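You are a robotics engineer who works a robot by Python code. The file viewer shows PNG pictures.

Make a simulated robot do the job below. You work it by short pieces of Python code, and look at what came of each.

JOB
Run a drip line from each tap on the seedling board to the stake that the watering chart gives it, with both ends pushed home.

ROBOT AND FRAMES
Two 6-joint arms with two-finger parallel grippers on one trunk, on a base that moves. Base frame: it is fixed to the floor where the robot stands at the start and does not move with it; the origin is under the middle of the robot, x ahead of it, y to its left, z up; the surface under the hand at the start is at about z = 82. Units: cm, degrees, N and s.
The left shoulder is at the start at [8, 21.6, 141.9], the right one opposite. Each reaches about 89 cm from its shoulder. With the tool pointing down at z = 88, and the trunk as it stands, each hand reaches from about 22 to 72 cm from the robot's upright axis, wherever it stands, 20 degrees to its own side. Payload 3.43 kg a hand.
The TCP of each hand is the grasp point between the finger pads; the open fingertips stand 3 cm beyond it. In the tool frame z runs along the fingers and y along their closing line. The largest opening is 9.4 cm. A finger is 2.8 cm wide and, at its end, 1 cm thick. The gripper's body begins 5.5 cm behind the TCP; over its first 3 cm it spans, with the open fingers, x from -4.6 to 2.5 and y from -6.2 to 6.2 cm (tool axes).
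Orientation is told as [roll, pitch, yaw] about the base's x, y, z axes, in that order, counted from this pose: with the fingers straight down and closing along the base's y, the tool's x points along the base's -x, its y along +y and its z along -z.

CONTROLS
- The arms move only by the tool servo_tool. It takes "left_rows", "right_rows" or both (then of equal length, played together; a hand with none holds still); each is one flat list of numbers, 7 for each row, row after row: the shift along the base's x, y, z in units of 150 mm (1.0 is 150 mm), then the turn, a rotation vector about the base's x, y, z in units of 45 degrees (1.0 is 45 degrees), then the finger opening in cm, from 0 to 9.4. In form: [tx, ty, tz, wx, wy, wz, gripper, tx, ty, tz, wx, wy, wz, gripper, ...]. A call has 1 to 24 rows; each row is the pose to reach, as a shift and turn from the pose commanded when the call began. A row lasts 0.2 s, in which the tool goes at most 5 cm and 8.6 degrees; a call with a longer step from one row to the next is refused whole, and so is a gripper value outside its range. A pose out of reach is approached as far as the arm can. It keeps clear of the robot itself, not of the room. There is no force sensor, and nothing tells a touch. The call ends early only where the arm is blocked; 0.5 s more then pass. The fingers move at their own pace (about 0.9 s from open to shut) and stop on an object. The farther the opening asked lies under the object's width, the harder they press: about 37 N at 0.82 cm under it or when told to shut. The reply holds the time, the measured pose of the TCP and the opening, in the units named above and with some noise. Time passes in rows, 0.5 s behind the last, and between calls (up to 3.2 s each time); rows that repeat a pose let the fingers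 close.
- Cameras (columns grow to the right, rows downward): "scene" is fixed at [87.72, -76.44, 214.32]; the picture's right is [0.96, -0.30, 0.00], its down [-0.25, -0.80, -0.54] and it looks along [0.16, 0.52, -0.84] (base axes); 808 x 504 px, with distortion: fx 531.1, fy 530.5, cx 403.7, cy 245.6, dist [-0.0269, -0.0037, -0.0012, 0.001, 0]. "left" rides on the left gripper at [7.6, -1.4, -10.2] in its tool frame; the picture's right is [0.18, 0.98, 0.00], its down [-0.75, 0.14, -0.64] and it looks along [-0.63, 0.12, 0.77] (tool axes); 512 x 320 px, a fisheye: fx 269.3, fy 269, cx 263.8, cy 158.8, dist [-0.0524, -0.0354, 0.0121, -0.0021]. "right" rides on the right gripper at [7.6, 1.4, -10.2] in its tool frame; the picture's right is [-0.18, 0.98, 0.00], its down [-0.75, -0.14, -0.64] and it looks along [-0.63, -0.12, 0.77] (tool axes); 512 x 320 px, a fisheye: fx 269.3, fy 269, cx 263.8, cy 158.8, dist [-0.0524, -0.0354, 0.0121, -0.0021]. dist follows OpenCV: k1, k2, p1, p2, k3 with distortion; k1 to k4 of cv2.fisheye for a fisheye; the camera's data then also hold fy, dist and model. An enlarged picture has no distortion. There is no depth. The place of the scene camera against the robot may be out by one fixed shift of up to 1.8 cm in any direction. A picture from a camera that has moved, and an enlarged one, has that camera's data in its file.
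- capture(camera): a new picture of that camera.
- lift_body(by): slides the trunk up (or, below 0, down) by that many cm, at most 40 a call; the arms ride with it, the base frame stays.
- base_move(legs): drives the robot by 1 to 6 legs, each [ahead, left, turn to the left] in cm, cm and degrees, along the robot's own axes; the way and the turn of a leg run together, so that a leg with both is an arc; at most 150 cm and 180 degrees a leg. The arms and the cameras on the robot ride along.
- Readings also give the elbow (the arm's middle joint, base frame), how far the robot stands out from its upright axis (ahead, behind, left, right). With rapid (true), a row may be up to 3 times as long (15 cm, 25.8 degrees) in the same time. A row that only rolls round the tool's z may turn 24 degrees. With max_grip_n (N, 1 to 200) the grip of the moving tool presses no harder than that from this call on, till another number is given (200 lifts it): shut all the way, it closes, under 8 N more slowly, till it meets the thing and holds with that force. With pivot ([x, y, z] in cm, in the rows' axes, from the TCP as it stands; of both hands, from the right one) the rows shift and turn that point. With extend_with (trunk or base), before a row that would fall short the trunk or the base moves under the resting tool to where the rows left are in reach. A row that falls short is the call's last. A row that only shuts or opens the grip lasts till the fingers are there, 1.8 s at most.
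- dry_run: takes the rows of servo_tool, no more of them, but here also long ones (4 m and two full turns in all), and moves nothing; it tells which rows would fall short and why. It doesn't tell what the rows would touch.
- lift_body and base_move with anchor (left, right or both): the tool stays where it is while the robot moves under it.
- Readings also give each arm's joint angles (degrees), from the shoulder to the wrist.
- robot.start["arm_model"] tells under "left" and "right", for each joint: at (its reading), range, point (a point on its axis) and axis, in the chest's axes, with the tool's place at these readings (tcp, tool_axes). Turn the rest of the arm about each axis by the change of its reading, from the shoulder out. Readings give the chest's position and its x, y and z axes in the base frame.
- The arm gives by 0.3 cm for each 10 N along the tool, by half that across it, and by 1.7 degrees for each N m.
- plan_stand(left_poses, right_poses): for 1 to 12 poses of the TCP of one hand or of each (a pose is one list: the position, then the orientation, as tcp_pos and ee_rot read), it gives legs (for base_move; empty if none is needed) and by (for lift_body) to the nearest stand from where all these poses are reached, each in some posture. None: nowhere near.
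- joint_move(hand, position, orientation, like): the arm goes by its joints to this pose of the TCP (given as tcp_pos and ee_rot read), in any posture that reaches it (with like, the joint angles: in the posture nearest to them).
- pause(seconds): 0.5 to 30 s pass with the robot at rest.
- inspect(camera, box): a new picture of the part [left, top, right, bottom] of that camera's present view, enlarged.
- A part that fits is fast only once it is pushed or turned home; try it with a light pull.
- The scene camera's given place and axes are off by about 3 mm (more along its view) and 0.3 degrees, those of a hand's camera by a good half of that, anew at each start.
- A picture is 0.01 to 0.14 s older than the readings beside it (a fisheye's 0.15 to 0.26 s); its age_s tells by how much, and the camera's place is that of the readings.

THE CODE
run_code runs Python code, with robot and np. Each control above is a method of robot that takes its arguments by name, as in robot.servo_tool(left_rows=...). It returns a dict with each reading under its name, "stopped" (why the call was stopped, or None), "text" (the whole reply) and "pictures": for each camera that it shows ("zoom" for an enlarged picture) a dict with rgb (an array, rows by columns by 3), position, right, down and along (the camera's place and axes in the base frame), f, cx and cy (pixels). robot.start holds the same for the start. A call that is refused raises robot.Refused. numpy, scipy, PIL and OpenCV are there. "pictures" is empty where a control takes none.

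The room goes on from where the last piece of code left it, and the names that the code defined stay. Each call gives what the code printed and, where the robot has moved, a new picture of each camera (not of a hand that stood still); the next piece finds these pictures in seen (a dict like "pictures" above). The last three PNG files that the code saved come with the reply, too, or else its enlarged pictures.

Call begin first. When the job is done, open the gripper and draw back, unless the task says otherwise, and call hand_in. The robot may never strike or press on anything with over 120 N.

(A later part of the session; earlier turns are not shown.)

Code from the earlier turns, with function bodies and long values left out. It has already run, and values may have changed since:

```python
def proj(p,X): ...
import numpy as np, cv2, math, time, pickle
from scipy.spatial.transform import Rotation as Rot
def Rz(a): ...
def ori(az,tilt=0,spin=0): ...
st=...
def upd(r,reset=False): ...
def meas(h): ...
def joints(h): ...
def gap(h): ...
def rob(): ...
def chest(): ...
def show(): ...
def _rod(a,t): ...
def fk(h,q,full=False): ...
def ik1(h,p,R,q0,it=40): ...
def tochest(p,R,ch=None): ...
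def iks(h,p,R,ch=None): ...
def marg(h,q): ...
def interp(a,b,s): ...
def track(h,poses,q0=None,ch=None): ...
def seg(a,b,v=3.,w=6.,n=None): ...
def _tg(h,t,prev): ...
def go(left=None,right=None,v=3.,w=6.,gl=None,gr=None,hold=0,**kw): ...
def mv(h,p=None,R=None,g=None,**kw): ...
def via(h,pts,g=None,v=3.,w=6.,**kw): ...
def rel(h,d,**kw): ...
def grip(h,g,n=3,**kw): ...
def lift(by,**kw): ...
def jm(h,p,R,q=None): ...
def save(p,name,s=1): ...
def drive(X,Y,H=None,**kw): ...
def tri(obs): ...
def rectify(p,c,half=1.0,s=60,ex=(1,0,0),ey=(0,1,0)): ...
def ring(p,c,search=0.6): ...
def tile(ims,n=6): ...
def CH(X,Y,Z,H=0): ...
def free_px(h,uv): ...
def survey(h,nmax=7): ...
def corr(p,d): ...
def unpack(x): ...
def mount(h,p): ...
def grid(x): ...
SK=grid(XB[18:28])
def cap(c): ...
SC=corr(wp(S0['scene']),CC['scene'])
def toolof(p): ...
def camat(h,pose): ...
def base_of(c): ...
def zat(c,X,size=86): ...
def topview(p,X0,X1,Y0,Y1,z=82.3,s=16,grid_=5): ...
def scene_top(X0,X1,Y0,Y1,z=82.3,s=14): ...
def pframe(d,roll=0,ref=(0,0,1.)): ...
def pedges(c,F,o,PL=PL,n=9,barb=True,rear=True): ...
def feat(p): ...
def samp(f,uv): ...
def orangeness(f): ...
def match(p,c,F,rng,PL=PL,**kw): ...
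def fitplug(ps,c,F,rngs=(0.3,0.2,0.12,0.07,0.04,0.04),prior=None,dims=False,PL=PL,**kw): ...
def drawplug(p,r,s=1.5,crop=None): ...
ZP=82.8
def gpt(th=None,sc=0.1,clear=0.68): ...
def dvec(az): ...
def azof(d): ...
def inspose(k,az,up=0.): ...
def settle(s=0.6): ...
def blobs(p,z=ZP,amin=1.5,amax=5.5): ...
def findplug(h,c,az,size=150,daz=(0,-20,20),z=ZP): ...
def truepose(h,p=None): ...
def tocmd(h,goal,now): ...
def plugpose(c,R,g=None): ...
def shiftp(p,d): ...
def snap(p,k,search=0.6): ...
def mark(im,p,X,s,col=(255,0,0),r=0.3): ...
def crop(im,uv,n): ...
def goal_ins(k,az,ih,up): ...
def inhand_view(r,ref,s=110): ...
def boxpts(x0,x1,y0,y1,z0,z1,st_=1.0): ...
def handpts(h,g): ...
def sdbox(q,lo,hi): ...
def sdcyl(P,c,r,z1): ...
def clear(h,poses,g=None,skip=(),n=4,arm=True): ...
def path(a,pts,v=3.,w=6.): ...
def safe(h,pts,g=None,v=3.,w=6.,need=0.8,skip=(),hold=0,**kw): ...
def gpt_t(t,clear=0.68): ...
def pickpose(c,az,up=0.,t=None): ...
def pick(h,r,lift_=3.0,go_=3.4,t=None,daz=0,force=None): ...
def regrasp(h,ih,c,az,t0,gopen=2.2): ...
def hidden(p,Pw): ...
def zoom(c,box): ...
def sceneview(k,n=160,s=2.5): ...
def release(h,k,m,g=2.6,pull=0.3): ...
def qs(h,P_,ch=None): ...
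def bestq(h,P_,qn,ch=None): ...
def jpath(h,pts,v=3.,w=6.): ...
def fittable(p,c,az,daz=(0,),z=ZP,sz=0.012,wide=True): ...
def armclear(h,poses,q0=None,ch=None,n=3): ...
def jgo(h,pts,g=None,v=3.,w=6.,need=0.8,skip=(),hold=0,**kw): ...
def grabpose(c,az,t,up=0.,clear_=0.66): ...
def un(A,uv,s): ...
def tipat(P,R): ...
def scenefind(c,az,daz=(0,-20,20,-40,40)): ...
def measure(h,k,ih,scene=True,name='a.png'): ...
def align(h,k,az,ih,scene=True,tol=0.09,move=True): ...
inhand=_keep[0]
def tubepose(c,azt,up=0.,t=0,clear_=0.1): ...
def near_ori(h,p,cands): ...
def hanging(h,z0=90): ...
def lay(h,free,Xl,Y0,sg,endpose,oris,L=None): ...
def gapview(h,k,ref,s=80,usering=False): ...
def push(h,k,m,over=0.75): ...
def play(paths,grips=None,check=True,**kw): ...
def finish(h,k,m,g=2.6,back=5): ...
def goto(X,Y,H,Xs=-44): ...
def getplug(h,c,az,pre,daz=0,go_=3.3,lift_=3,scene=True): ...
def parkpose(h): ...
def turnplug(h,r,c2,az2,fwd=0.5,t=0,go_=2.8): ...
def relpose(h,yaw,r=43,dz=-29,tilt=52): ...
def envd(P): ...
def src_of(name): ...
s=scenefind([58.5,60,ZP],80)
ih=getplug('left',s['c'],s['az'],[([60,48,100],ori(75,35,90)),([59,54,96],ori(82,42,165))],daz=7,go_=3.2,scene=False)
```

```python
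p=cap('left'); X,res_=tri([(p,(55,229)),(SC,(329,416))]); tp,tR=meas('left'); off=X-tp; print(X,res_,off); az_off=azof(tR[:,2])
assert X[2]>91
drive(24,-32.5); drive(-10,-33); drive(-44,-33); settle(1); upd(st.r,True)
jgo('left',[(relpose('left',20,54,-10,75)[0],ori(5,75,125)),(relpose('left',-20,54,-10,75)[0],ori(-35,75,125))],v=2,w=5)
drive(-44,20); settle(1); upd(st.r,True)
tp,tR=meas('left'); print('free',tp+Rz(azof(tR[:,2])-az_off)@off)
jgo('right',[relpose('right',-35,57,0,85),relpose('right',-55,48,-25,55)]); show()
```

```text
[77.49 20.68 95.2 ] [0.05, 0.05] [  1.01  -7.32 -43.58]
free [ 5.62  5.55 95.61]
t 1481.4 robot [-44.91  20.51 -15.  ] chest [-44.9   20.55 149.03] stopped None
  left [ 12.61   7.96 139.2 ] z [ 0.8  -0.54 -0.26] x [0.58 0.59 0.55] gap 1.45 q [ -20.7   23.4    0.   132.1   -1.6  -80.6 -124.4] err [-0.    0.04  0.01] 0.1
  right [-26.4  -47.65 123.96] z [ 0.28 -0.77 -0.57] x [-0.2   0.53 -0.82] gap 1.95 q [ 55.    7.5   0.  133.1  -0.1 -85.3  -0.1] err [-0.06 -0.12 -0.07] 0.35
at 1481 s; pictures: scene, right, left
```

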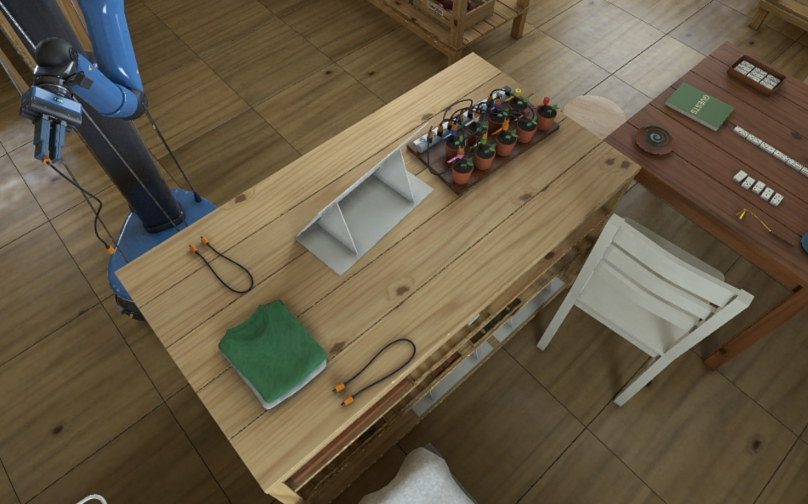

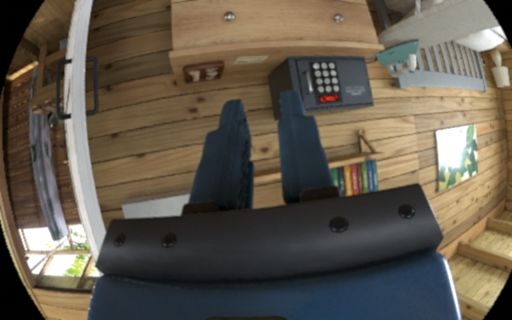

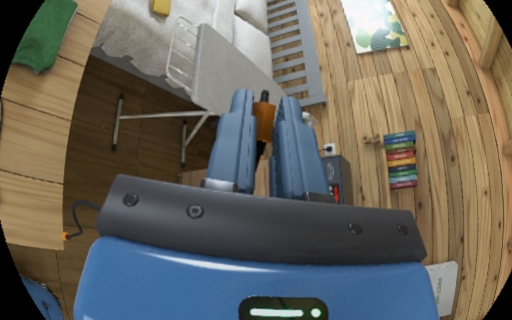

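```python
drive(-44,116); drive(rob()[0],rob()[1],-20); drive(-37,116); settle(1); upd(st.r,True)
lift(141-chest()[0][2]); settle(1.5); upd(st.r,True)
tp,tR=meas('left'); free=tp+Rz(azof(tR[:,2])-az_off)@off; print(rob(),tp,free,proj(SC,free))
pts=lay('left',free,9,74,1,plugpose([14,121,94],ori(0,45)),[ori(-40,70,120),ori(-30,64,105),ori(-18,56,75),ori(-6,48,30)])
pts[-2]=(pts[-2][0]+[0,0,2],pts[-2][1])
for P_ in pts: print(np.round(P_[0],1),qs('left',P_))
P=jpath('left',pts,1.8); print(clear('left',P),armclear('left',P),track('left',P)[0])
for a in (-10,-3,5): print(a,clear('left',inspose('t4',a),2.6,skip=[('finger','t4')]),qs('left',inspose('t4',a)))
```

```text
[-37.27 116.4  -19.6 ] [ 19.24  99.25 131.13] [12.08 97.45 87.55] [394.43 119.42]
[ 16.2  75.8 129.8] [[-44, 40, 95, -26, -64, -106]]
[ 16.2  75.8 127.8] [[-44, 38, 94, -27, -61, -105]]
[ 15.1  86.7 124.5] [[-37, 24, 116, -17, -72, -109]]
[ 13.7  99.8 119.4] [[-32, 9, 132, -19, -80, -92]]
[ 12.4 112.8 109.7] [[-21, -10, 138, -19, -75, -57]]
[ 11.7 119.5  98.4] [[-15, -19, 128, -23, -66, -1]]
[ 11.6 121.   95.7] [[-14, -19, 124, -25, -67, 35]]
[('finger', 'table', 10.6, 56), ('finger', 't5+', 11.9, 56), ('finger', 'board', 12.51, 56), ('finger', 't6+', 12.72, 56)] [('upper', 'table', 22.63, 29), ('fore2', 'table', 22.93, 56), ('fore1', 'table', 23.33, 29)] True
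-10 [('finger', 't3+', 1.16, 0), ('finger', 't3', 1.3, 0), ('finger', 't5+', 1.37, 0), ('finger', 'pipe', 1.53, 0)] [[6, -3, 101, -3, -53, 5]]
-3 [('finger', 't5+', 1.36, 0), ('finger', 't3+', 1.36, 0), ('finger', 't5', 1.44, 0), ('finger', 't3', 1.44, 0)] [[2, -3, 101, -12, -55, 17]]
5 [('finger', 't5+', 1.14, 0), ('finger', 't5', 1.28, 0), ('finger', 't3+', 1.36, 0), ('finger', 'pipe', 1.53, 0)] [[-1, -1, 100, -21, -58, 31]]
at 1494 s; pictures: scene, right, left
```

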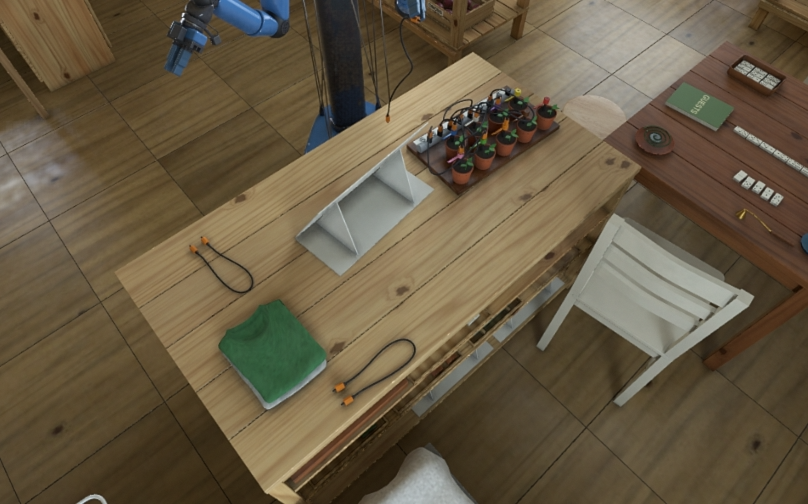

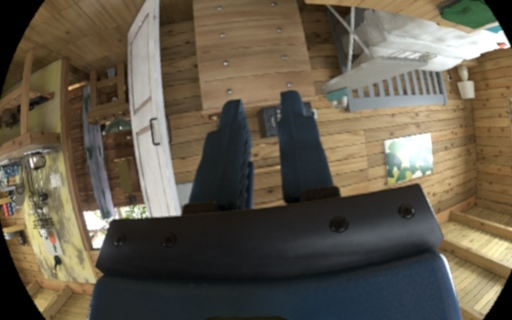

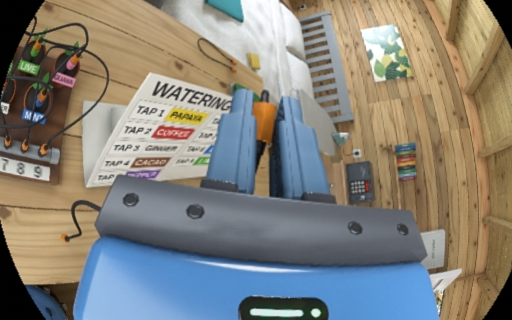

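```python
p=cap('left'); X,res_=tri([(p,(66,238)),(SC,(388,119))]); print(X,res_)
pts=lay('left',X if res_[0]<0.6 else free,9.5,74,1,plugpose([14,121,94],ori(-3,45)),[ori(-40,70,120),ori(-30,64,105),ori(-18,56,75),ori(-6,48,30)])
pts[-2]=(pts[-2][0]+[0,0,2],pts[-2][1])
jgo('left',[pts[0]],v=1.8); settle(2)
jgo('left',pts[1:],v=1.8); settle(0.7)
ih=inhand('left',prev=ih)
save(zoom('scene',[300,40,560,210]),'a.png')
```

```text
[10.73 95.61 88.  ] [0.14, 0.14]
in hand [-0.73  0.06  3.11] theta 46.3 side 0.6 q 0.47 gap 1.45
at 1512 s; pictures: scene, left, a.png
```

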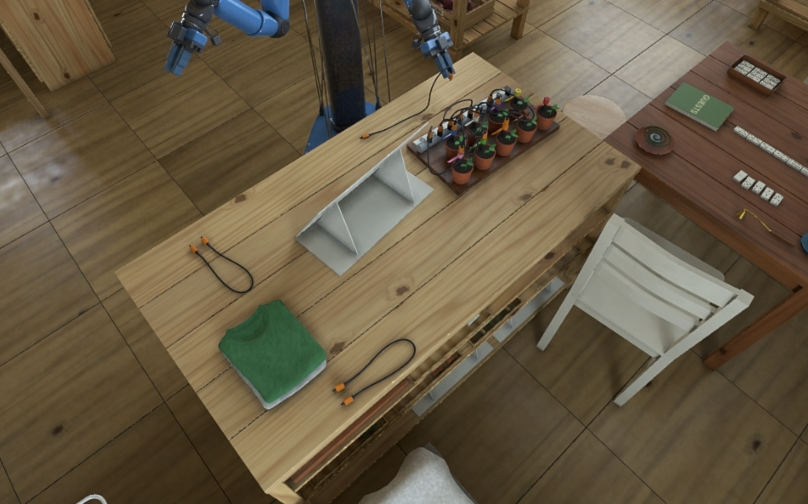

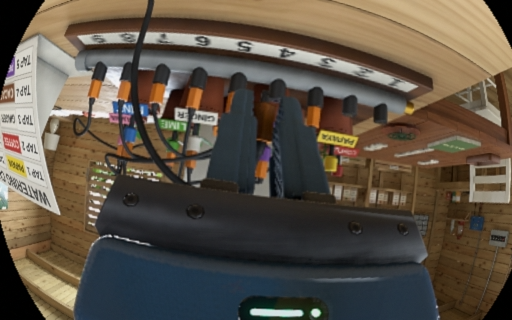

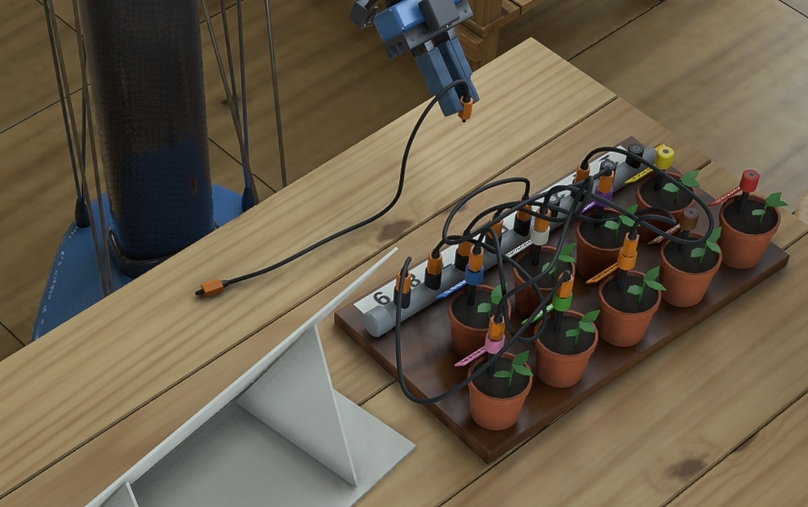

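```python
Rb=ori(-3,45)
jgo('left',[plugpose([21,123.2,93],Rb),inspose('t4',-3,2.5)],v=1.5,need=0.6); settle(0.8)
ih=inhand('left',prev=ih); m=align('left','t4',-3,ih)
save(zoom('scene',[330,50,560,200]),'b.png')
```

```text
in hand [-0.74  0.06  3.11] theta 46.2 side 0.5 q 0.63 gap 1.45
tip [-0.25 -0.06  0.49] lean [-0.5 -0.2] q 0.55 ring 0.87 | scene [ 0.03 -0.02 -0.01] q 0.20 -> e [-0.25 -0.06  0.49]
tip [0.16 0.01 0.18] lean [-0.5 -0.1] q 0.57 ring 0.88 | scene [-0.14 -0.03  0.03] q 0.19 -> e [0.16 0.01 0.18]
tip [-0.01  0.07  0.39] lean [-0.4 -0.3] q 0.55 ring 0.85 | scene [-0.06 -0.01  0.01] q 0.17 -> e [-0.01  0.07  0.39]
at 1522 s; pictures: scene, left, a.png, b.png
```

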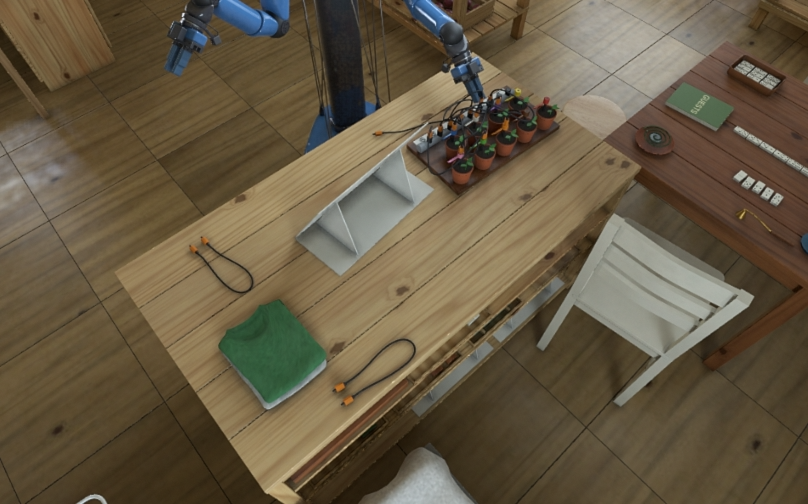

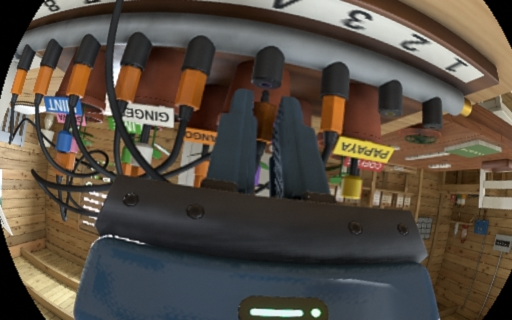

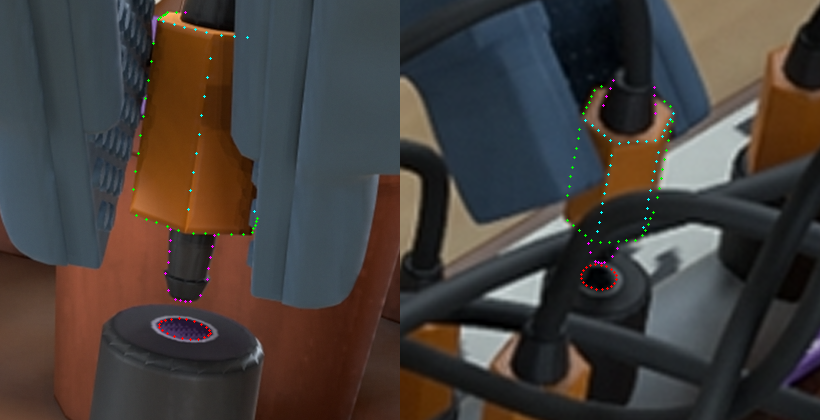

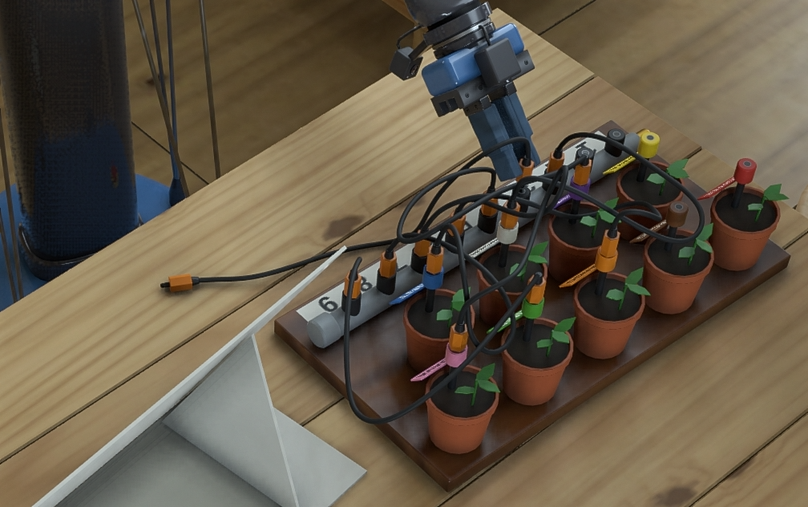

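```python
finish('left','t4',m)
rel('left',[-3,2,3],v=1.5); rel('left',[-2,2,5]); settle(0.5)
save(scene_top(0,32,74,130,s=14),'a.png'); show()
```

```text
face 0.59 lag 0.21 gap 1.46 ring 0.63 | face -0.03 lag 0.66 gap 1.46 | face -0.15 lag -0.17 gap 1.46 | face -0.11 lag 0.04 gap 2.64 | t 1534.7 robot [-37.27 116.4  -19.6 ] chest [-37.09 116.38 140.99] stopped None
  left [ 15.88 127.48 102.23] z [ 0.72 -0.05 -0.69] x [-0.69  0.03 -0.72] gap 2.64 q [  6.2 -14.8   0.  132.4  -7.5 -71.9  10.1] err [-0.02  0.25 -0.13] 0.26
  right [-24.08  46.71 116.01] z [ 0.22 -0.79 -0.57] x [-0.15  0.55 -0.82] gap 1.95 q [ 54.9   7.5   0.  133.   -0.1 -85.2  -0.1] err [-0.09 -0.16 -0.01] 0.1
at 1535 s; pictures: scene, left, b.png, a.png
```

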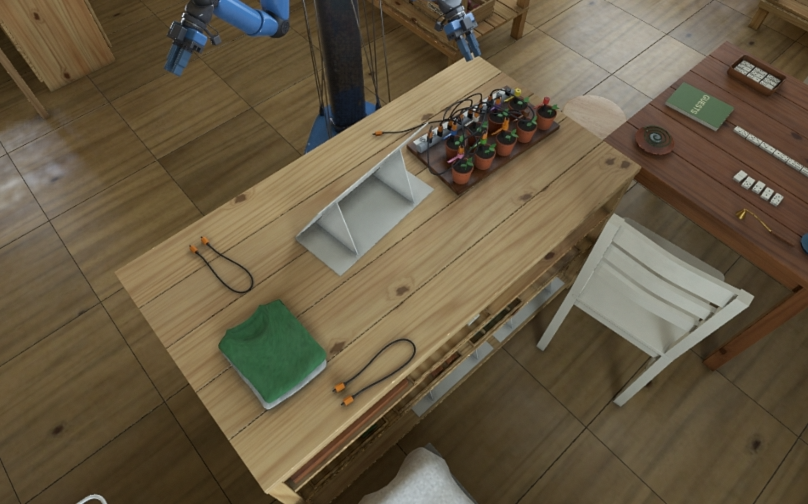

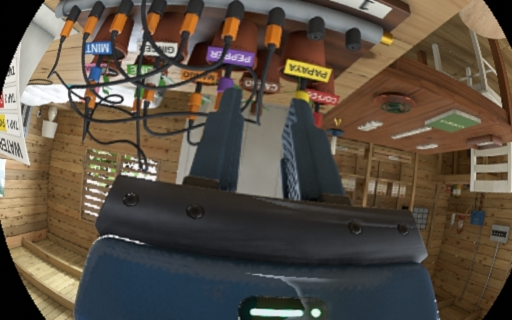

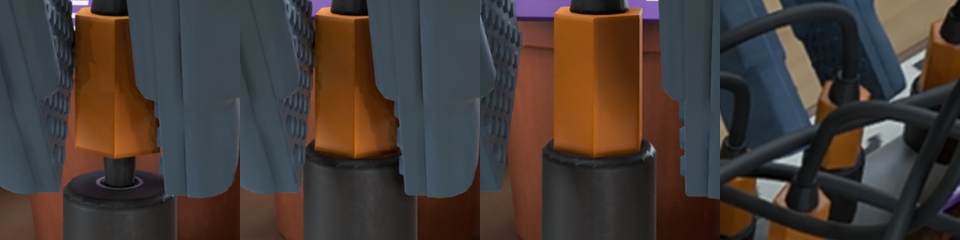

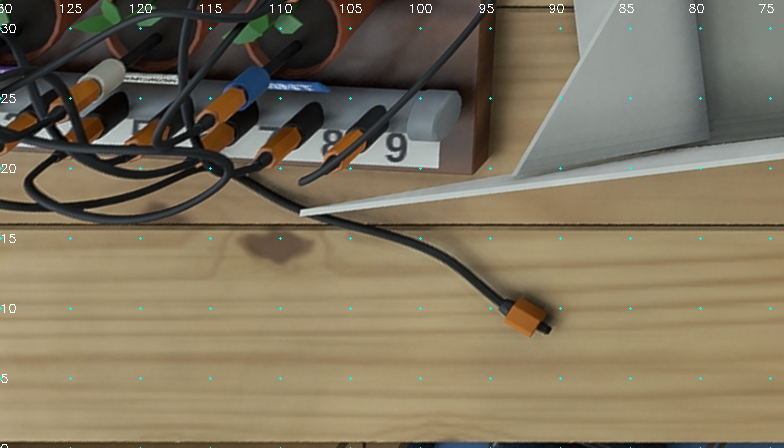

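```python
lift(138-chest()[0][2]); settle(1); upd(st.r,True)
s=scenefind([9.6,92.4,ZP],-122)
for a in (-122,-115,-110,-105):
    P_=pickpose(s['c'],a); print(a,qs('left',P_),clear('left',P_,3.2,n=3),armclear('left',[P_])[:2])
for a in (-90,-75,-60,-45): print(a,clear('left',inspose('brown',a),2.6,skip=[('finger','brown')]),qs('left',inspose('brown',a)))
```

```text
scene plug [ 9.77 92.22 82.8 ] -122.0 dz -0.03 q 0.77
-122 [[-15, 24, 60, 45, -84, 88]] [('finger', 'table', 0.12, 0), ('body', 'table', 4.08, 0), ('body', 'board', 4.29, 0)] [('fore2', 't8+', 6.25, 0), ('fore2', 't7+', 6.86, 0)]
-115 [[-15, 20, 66, 45, -80, 94]] [('finger', 'table', 0.12, 0), ('body', 'table', 4.08, 0), ('body', 'board', 4.63, 0)] [('fore2', 't8+', 7.53, 0), ('fore2', 't7+', 7.81, 0)]
-110 [[-16, 18, 70, 44, -77, 99]] [('finger', 'table', 0.12, 0), ('body', 'table', 4.08, 0), ('body', 'board', 4.95, 0)] [('fore2', 't8+', 8.58, 0), ('fore2', 't7+', 8.69, 0)]
-105 [[-16, 15, 73, 43, -74, 104]] [('finger', 'table', 0.12, 0), ('body', 'table', 4.08, 0), ('body', 'board', 5.33, 0)] [('fore2', 't8+', 9.7, 0), ('fore2', 't7+', 9.7, 0)]
-90 [('finger', 'brownpot', 2.0, 0), ('finger', 'yellowpot', 4.22, 0), ('finger', 'red', 4.59, 0), ('finger', 'yellow', 4.78, 0)] []
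-75 [('finger', 'brownpot', 2.0, 0), ('finger', 'red', 4.22, 0), ('finger', 'yellow', 4.28, 0), ('finger', 'yellowpot', 4.35, 0)] [[29, 49, 37, 45, -83, -88]]
-60 [('finger', 'brownpot', 2.0, 0), ('finger', 'red', 3.99, 0), ('finger', 'yellow', 4.17, 0), ('finger', 'purplepot', 4.42, 0)] [[27, 38, 59, 42, -79, -69]]
-45 [('finger', 'brownpot', 2.0, 0), ('finger', 'purplepot', 4.22, 0), ('finger', 'red', 4.24, 0), ('finger', 'redpot', 4.41, 0)] [[25, 30, 72, 35, -73, -52]]
at 1537 s; pictures: scene, right, left, 1589_zoom.png
```

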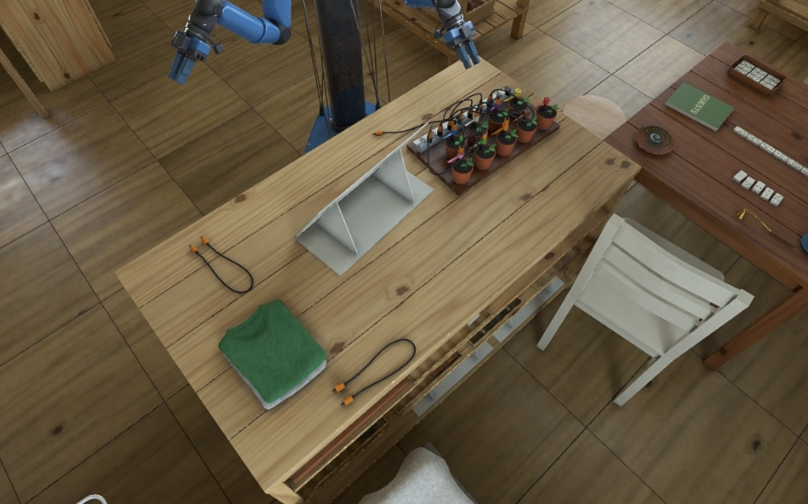

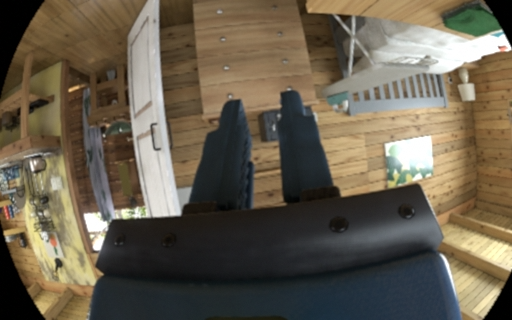

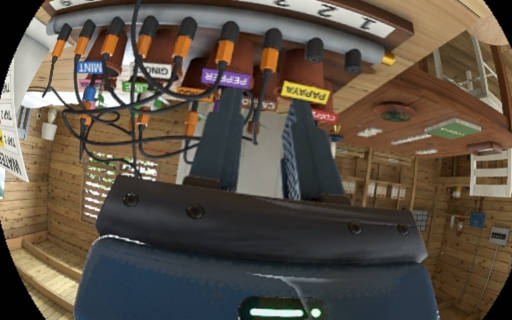

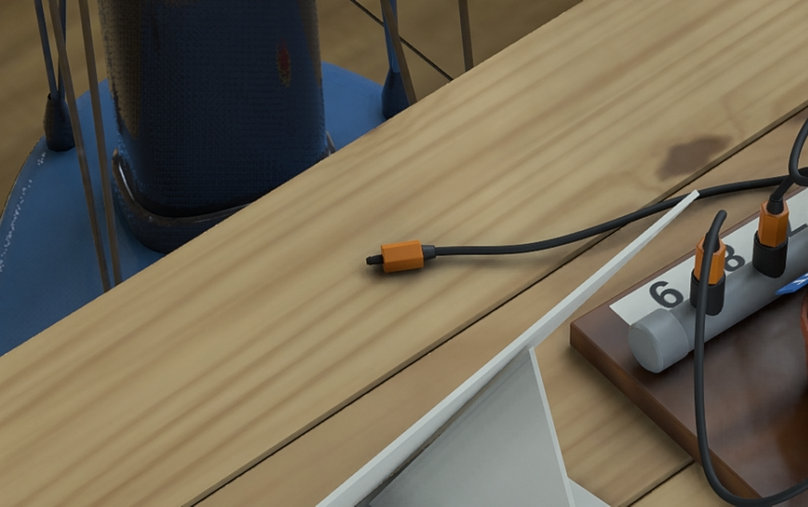

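```python
ih=getplug('left',s['c'],s['az'],[([14,122,104],ori(-30,42)),([9,100,100],ori(-80,38,-150))],daz=13,go_=3.2,scene=False)
save(drawplug(ih['p'],ih,1),'a.png')
```

```text
plug [ 9.55 92.31 82.8 ] az -120.2 dz 0.03 q 0.59
up 0.9 plug [ 9.52 92.29 82.79] -120.2 q 0.55 in tool [-1.17 -0.06  3.48] z cam/reading 86.08 86.04
up 0.0 plug [ 9.77 92.21 82.79] -120.2 q 0.53 in tool [-0.56  0.01  2.98] z cam/reading 85.29 85.22
in hand [-0.54  0.03  3.14] theta 46.6 side -0.8 q 0.54 gap 1.47
at 1550 s; pictures: scene, left, a.png
```

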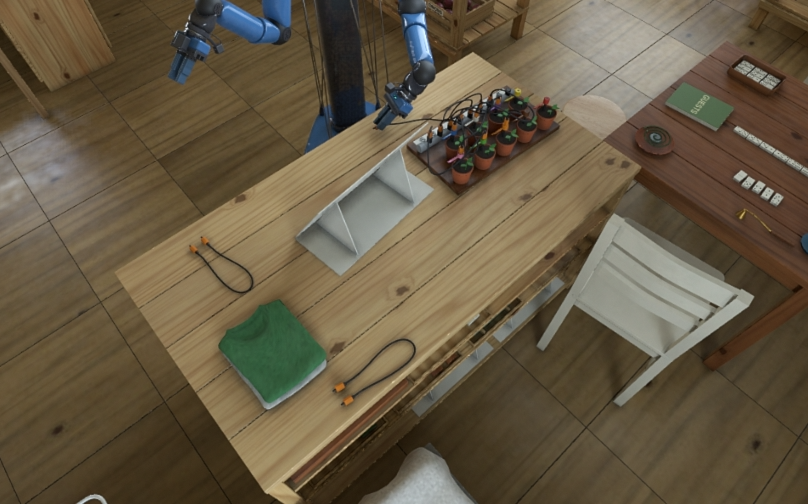

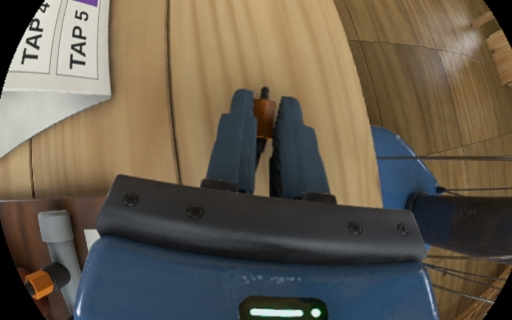

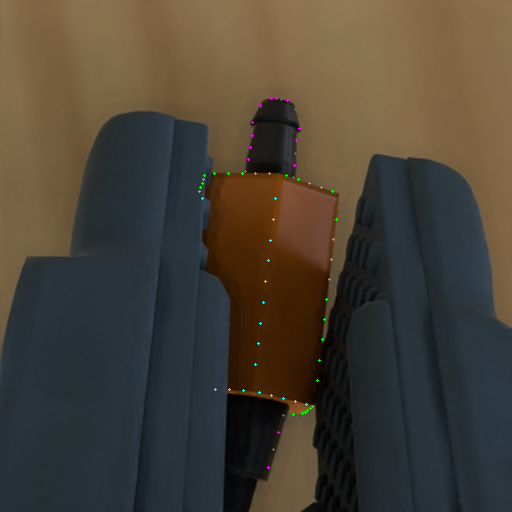

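```python
Ra=st.cmd['left'][1]
jgo('left',[plugpose([9.5,93,92],Ra),plugpose([13,100,104],ori(-35,45)),plugpose([20,112,113],ori(-35,45)),plugpose([31,122,113],ori(-45,45)),plugpose([41,127,108],ori(-52,45)),plugpose([42.6,127.3,102],ori(-52,45))],v=2,w=5); settle(1)
ih=inhand('left',prev=ih)
save(zoom('scene',[400,40,590,180]),'a.png')
```

```text
in hand [-0.49  0.03  3.08] theta 49.2 side 0.0 q 0.38 gap 1.42
at 1566 s; pictures: scene, left, a.png
```

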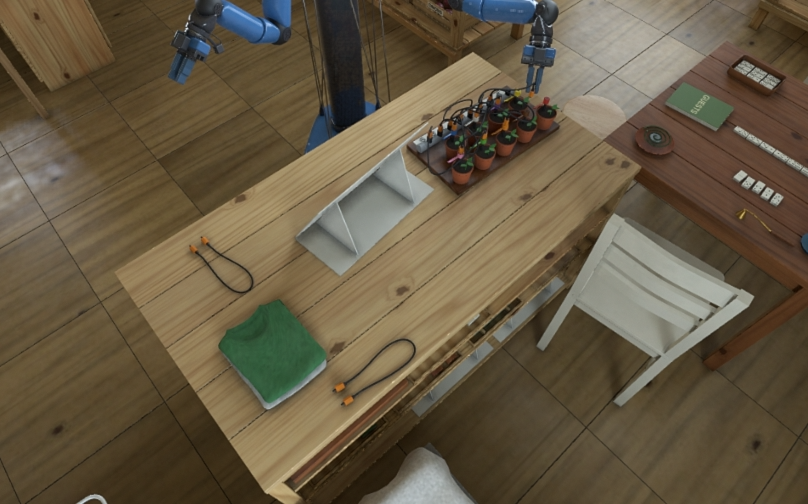

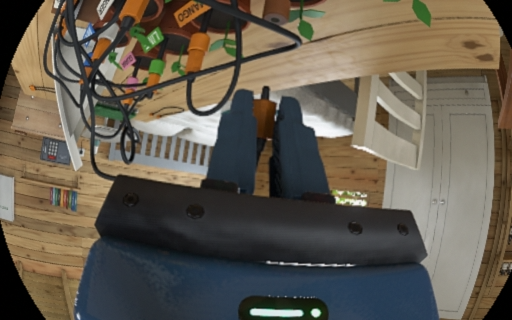

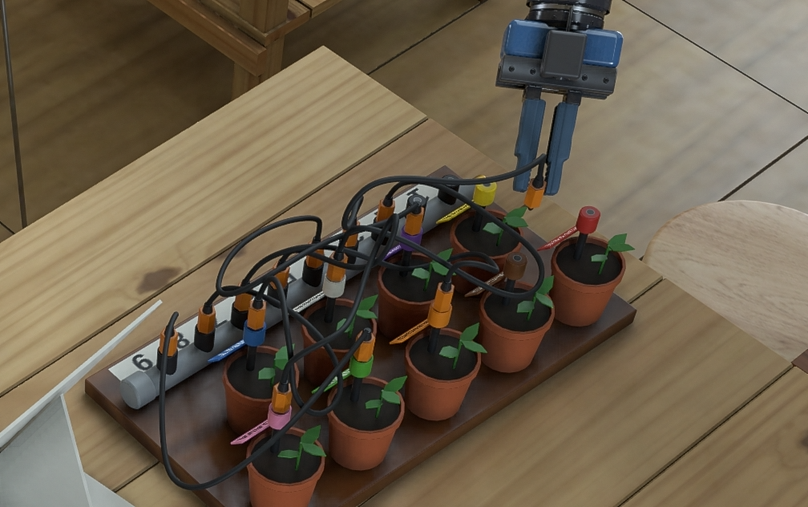

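```python
jgo('left',[inspose('brown',-52,3.0)],v=1.0,w=4); settle(0.8)
ih=inhand('left',prev=ih); ih=inhand('left',prev=ih,sth=0.03); save(drawplug(ih['p'],ih,1),'a.png')
save(zat('scene',SK['brown']+[0,0,1.5],84),'b.png')
```

```text
in hand [-0.51  0.04  3.14] theta 51.2 side -0.1 q 0.44 gap 1.42
in hand [-0.52  0.05  3.15] theta 51.6 side -0.2 q 0.43 gap 1.42
at 1571 s; pictures: scene, left, a.png, b.png
```

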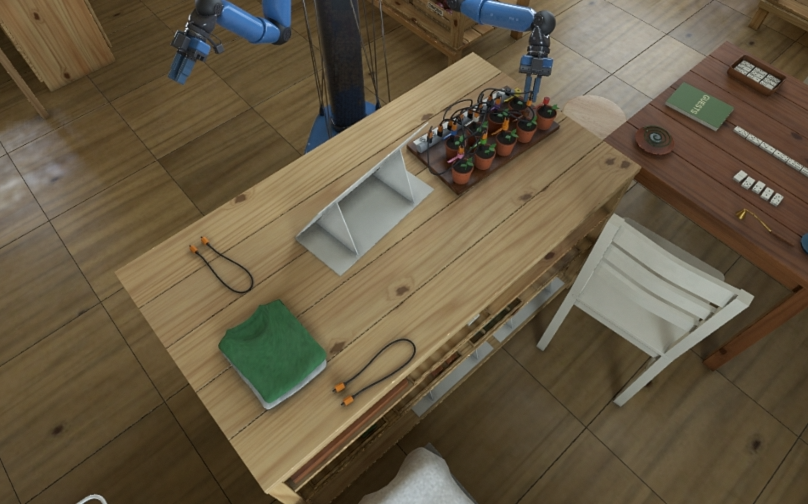

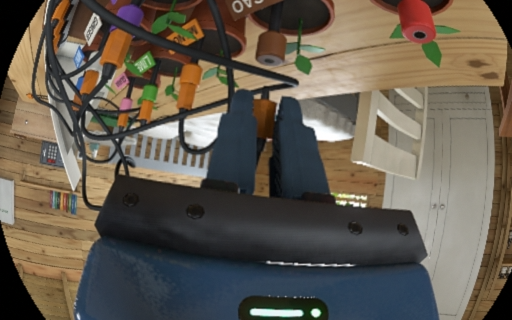

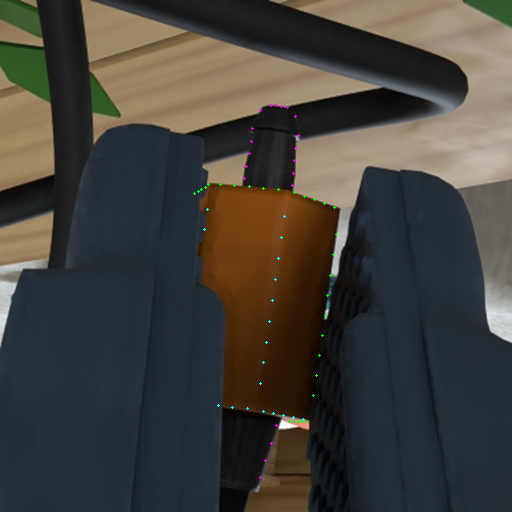

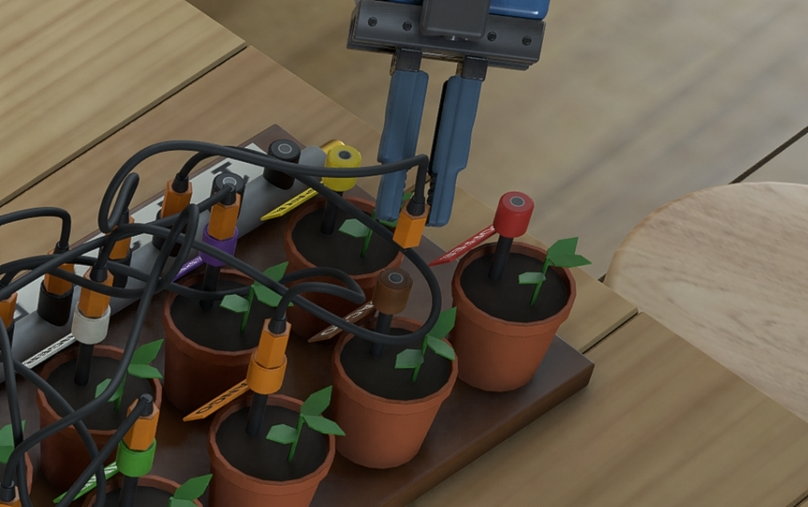

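```python
G=tocmd('left',goal_ins('brown',-52,ih,1.45),truepose('left',ih['p'])); dv=dvec(-52); lv=dvec(38)
o=dv*2.0-lv*0.6
safe('left',[(G[0]+o+[0,0,2.0],G[1]),(G[0]+o+[0,0,0.1],G[1]),(G[0]+[0,0,0.1],G[1])],v=0.7,hold=2,need=0.4); settle(0.7)
ih=inhand('left',prev=ih,sth=0.03)
m=measure('left','brown',ih); save(zat('scene',SK['brown']+[0,0,1.5],84),'b.png')
```

```text
in hand [-0.56  0.06  3.23] theta 53.7 side -0.4 q 0.36 gap 1.42
tip [-0.06  0.01  0.52] lean [-1.6  1.6] q 0.32 ring 0.78 | scene [-0.17  0.18  0.03] q 0.57 -> e [-0.2   0.15  0.55]
at 1576 s; pictures: scene, left, a.png, b.png
```

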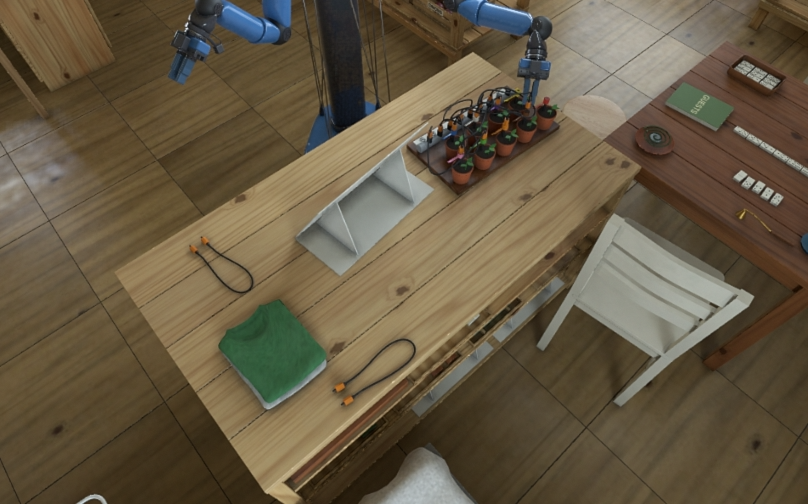

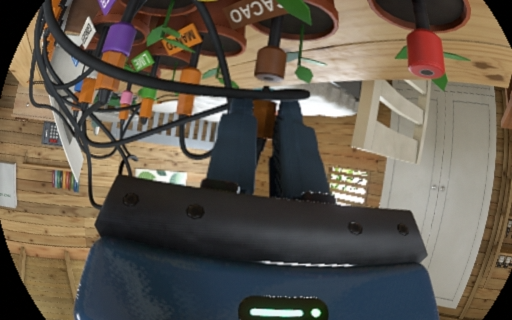

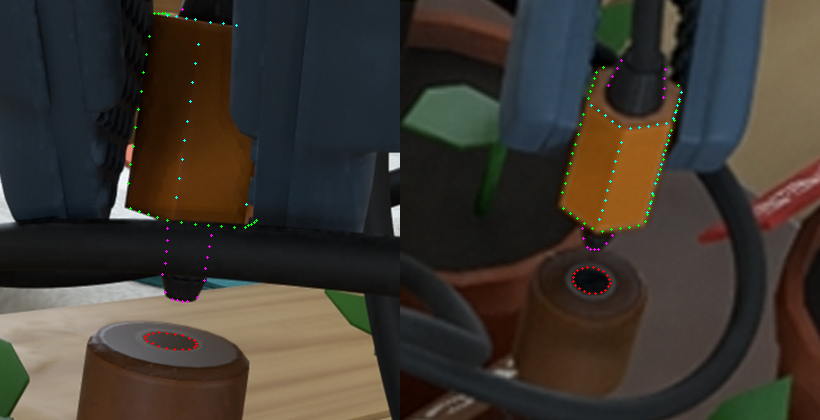

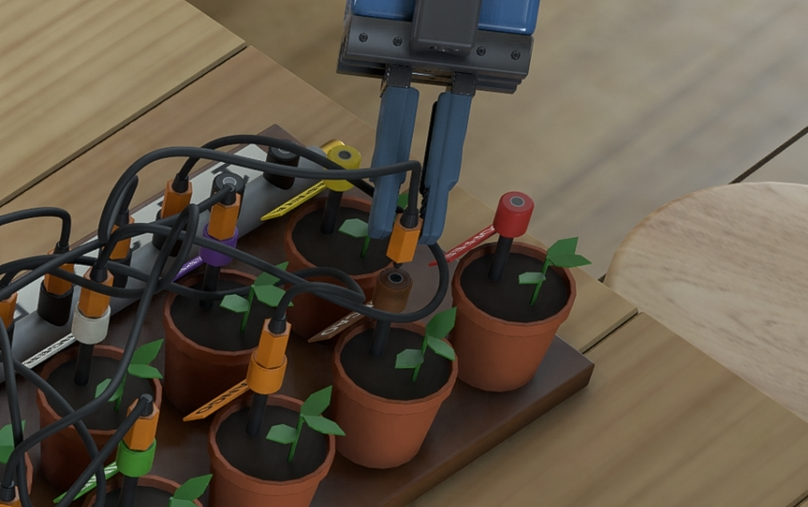

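```python
def joint(h,k,ih,name='a.png'):
    tp,tR=meas(h); p=zat(h,tp+tR@(ih['g']+0.95*ih['Ft'][:,2]),92); p,sh,s_,vi=snap(p,k); tp,tR=toolof(p)
    z=zat('scene',SK[k]+[0,0,1.5],84); z2,sh2,s2,_=snap(z,k,0.3)
    if s2>0.45: z=z2
    c0=tp+tR@ih['g']; F0=tR@ih['Ft']
    pr=lambda c,F:np.r_[(c-c0)/0.3,Rot.from_matrix(F0.T@F).as_rotvec()/[0.08,0.08,0.1]]
    r=fitplug([p,z],c0,F0,(0.25,0.15,0.1,0.07,0.05,0.04),pr,rear=False)
    r['p']=p; r['g']=tR.T@(r['c']-tp); r['Ft']=tR.T@r['F']; r['tool']=(tp,tR); r['tip']=r['c']+r['F'][:,2]*2.07; r['e']=r['tip']-SK[k]; d=r['Ft'][:,2]
    print('rings %.2f %.2f'%(s_,s2),'shift',sh2,'g',r['g'],'theta %.1f'%math.degrees(math.atan2(d[0],d[2])),'lean',np.degrees(r['F'][:2,2]).round(1),'q %.2f'%r['q'],'e',r['e'])
    a=drawplug(p,r,1); mark(a,p,SK[k],1); b=drawplug(z,r,3.3); mark(b,z,SK[k],3.3)
    save(np.hstack([np.rot90(a,2)[40:460,60:460],crop(b,(proj(z,SK[k]+[0,0,1.5])+.5)*3.3,210)]),name); return r
j1=joint('left','brown',ih); j2=joint('left','brown',j1)
```

```text
rings 0.77 0.87 shift [-0.    0.02  0.02] g [-0.42  0.03  2.96] theta 50.4 lean [ 0.6 -0.7] q 0.44 e [-0.19  0.14  0.58]
rings 0.78 0.87 shift [-0.    0.02  0.02] g [-0.43  0.03  2.97] theta 50.6 lean [ 0.4 -0.7] q 0.44 e [-0.2   0.14  0.58]
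at 1576 s; pictures: a.png
```

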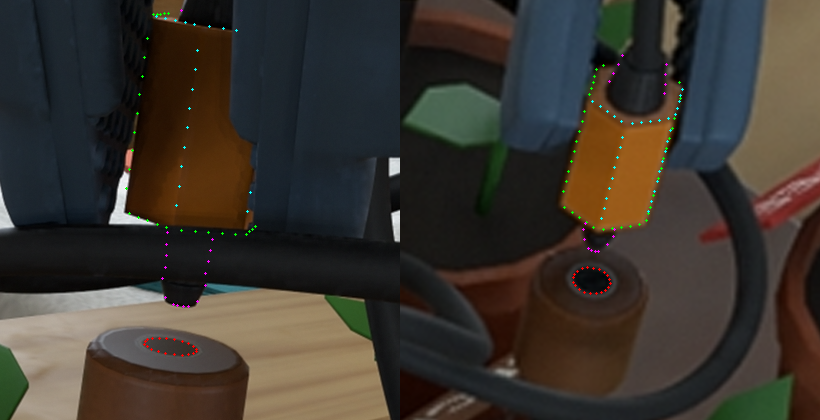

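```python
m=j2
for i in range(3):
    e=m['e']
    if np.hypot(*e[:2])<0.08: break
    rel('left',[-0.85*e[0],-0.85*e[1],0.38-e[2]],hold=2); settle(0.5); m=joint('left','brown',m)
```

```text
rings 0.74 0.82 shift [-0.01  0.02  0.02] g [-0.4   0.02  2.91] theta 50.0 lean [ 0.8 -1.2] q 0.42 e [-0.02 -0.02  0.34]
at 1578 s; pictures: scene, a.png
```

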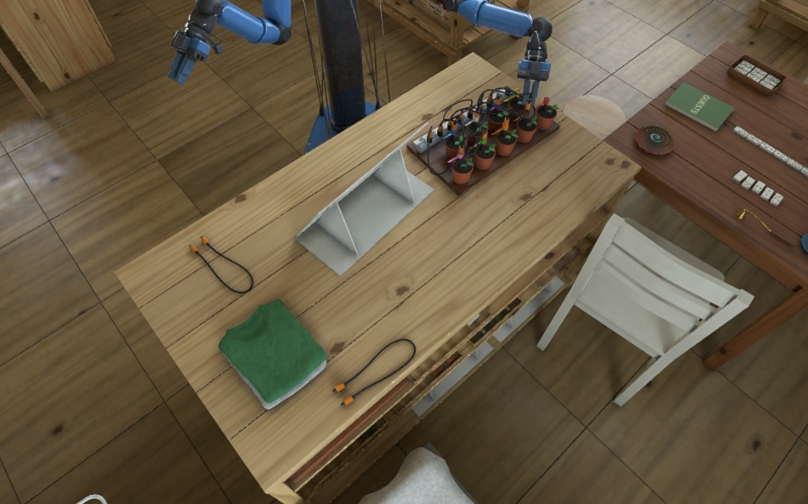

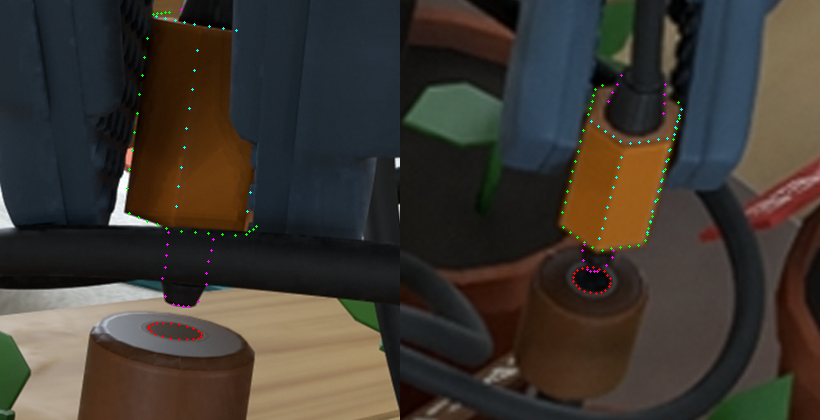

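```python
finish('left','brown',m,back=0)
save(zat('scene',SK['brown']+[0,0,1.5],84),'a.png')
```

```text
face 0.68 lag 0.24 gap 1.42 ring 0.61 | face 0.04 lag 0.65 gap 1.42 | face 0.10 lag -0.25 gap 1.42 | face 0.07 lag -0.04 gap 2.58 |
at 1588 s; pictures: scene, left, b.png, a.png
```

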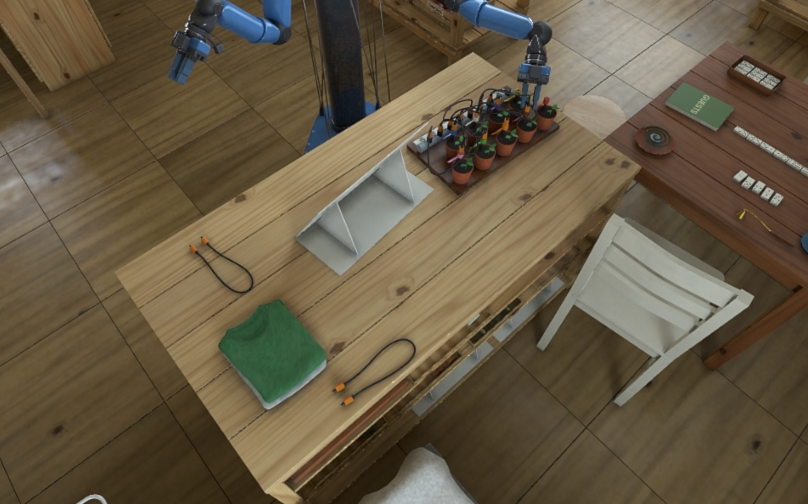

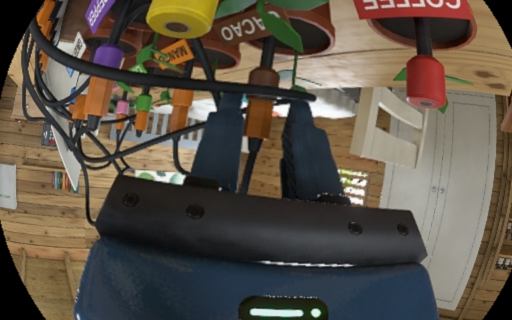

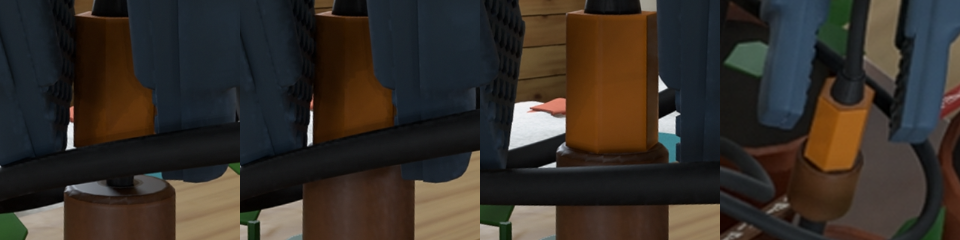

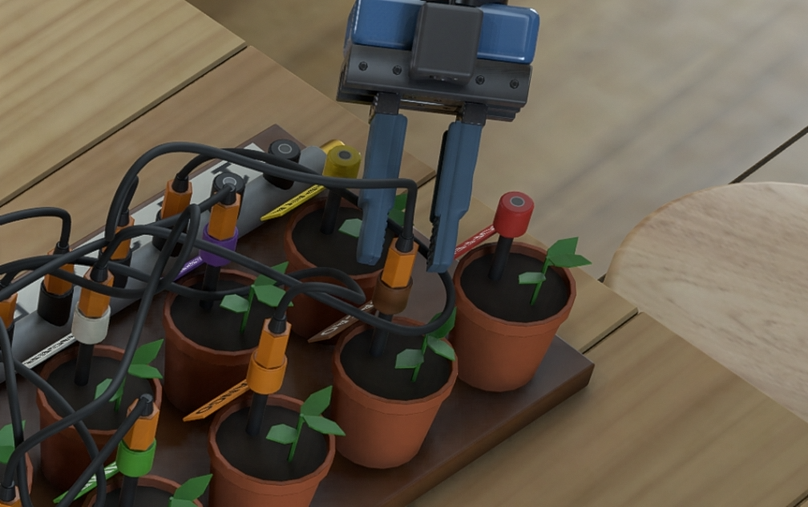

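```python
R=st.cmd['left'][1]; rel('left',-R[:,2]*4+[0,0,1.5],v=1.0); rel('left',[-3,4,7],v=1.5); settle(0.7)
save(zoom('scene',[410,50,590,180]),'a.png')
```

```text
at 1592 s; pictures: scene, left, a.png
```

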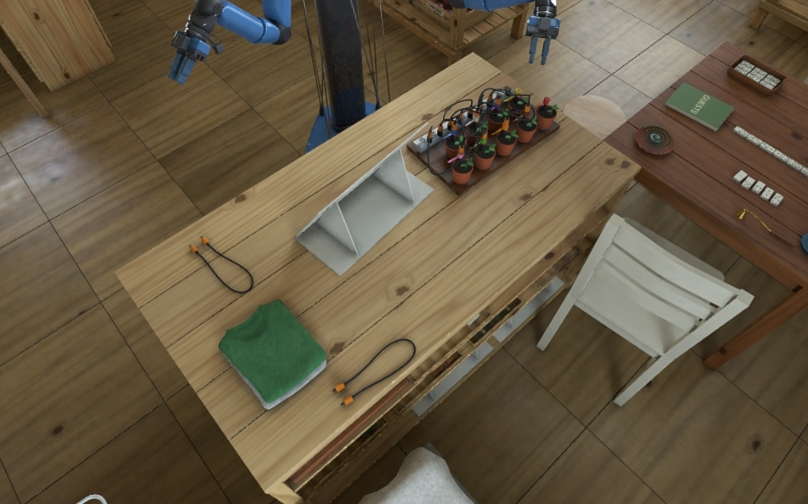

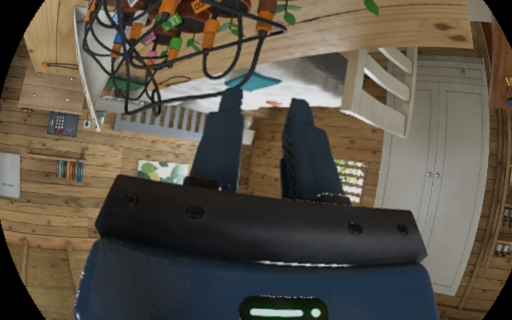

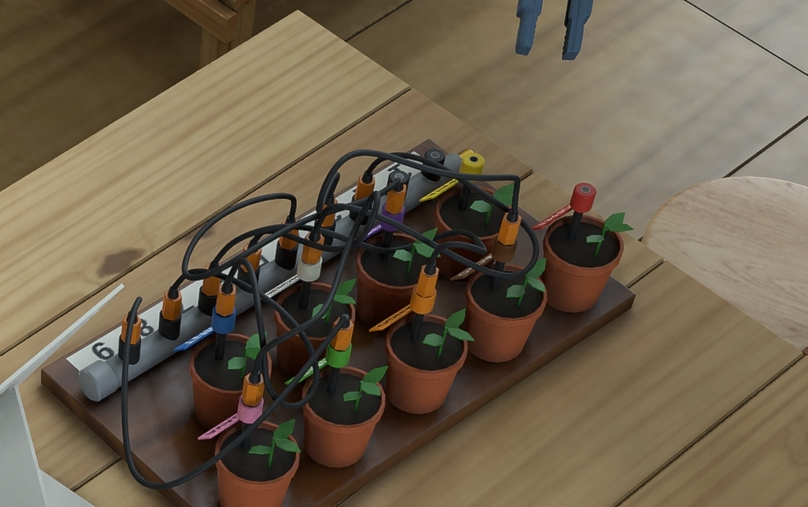

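```python
jgo('left',[([26,138,114],ori(-20,50)),parkpose('left')])
lift(149-chest()[0][2]); settle(0.5); upd(st.r,True)
sI=scenefind([70.3,28.3,ZP],-90); sI2=scenefind([74.3,28,ZP],-90)
for Xb,Yb in ((24,-29),(24,-32),(15,-32)):
  for Z in (125,135,145):
    ch=CH(Xb,Yb,Z,-15); out=[]
    for da in (0,10,20):
        q=qs('left',pickpose(sI['c'],sI['az']+da),ch); out.append(q[0] if q else None)
    print(Xb,Yb,Z,out)
```

```text
scene plug [70.  28.1 82.8] -98.8 dz 0.01 q 0.68
scene plug [74.03 27.6  82.8 ] -97.4 dz -0.02 q 0.81
24 -29 125 [None, None, None]
24 -29 135 [None, None, None]
24 -29 145 [None, None, None]
24 -32 125 [None, None, None]
24 -32 135 [None, None, None]
24 -32 145 [None, None, None]
15 -32 125 [None, None, None]
15 -32 135 [None, None, None]
15 -32 145 [None, None, None]
at 1597 s; pictures: scene, right, left, 1663_zoom.png, 1664_zoom.png
```

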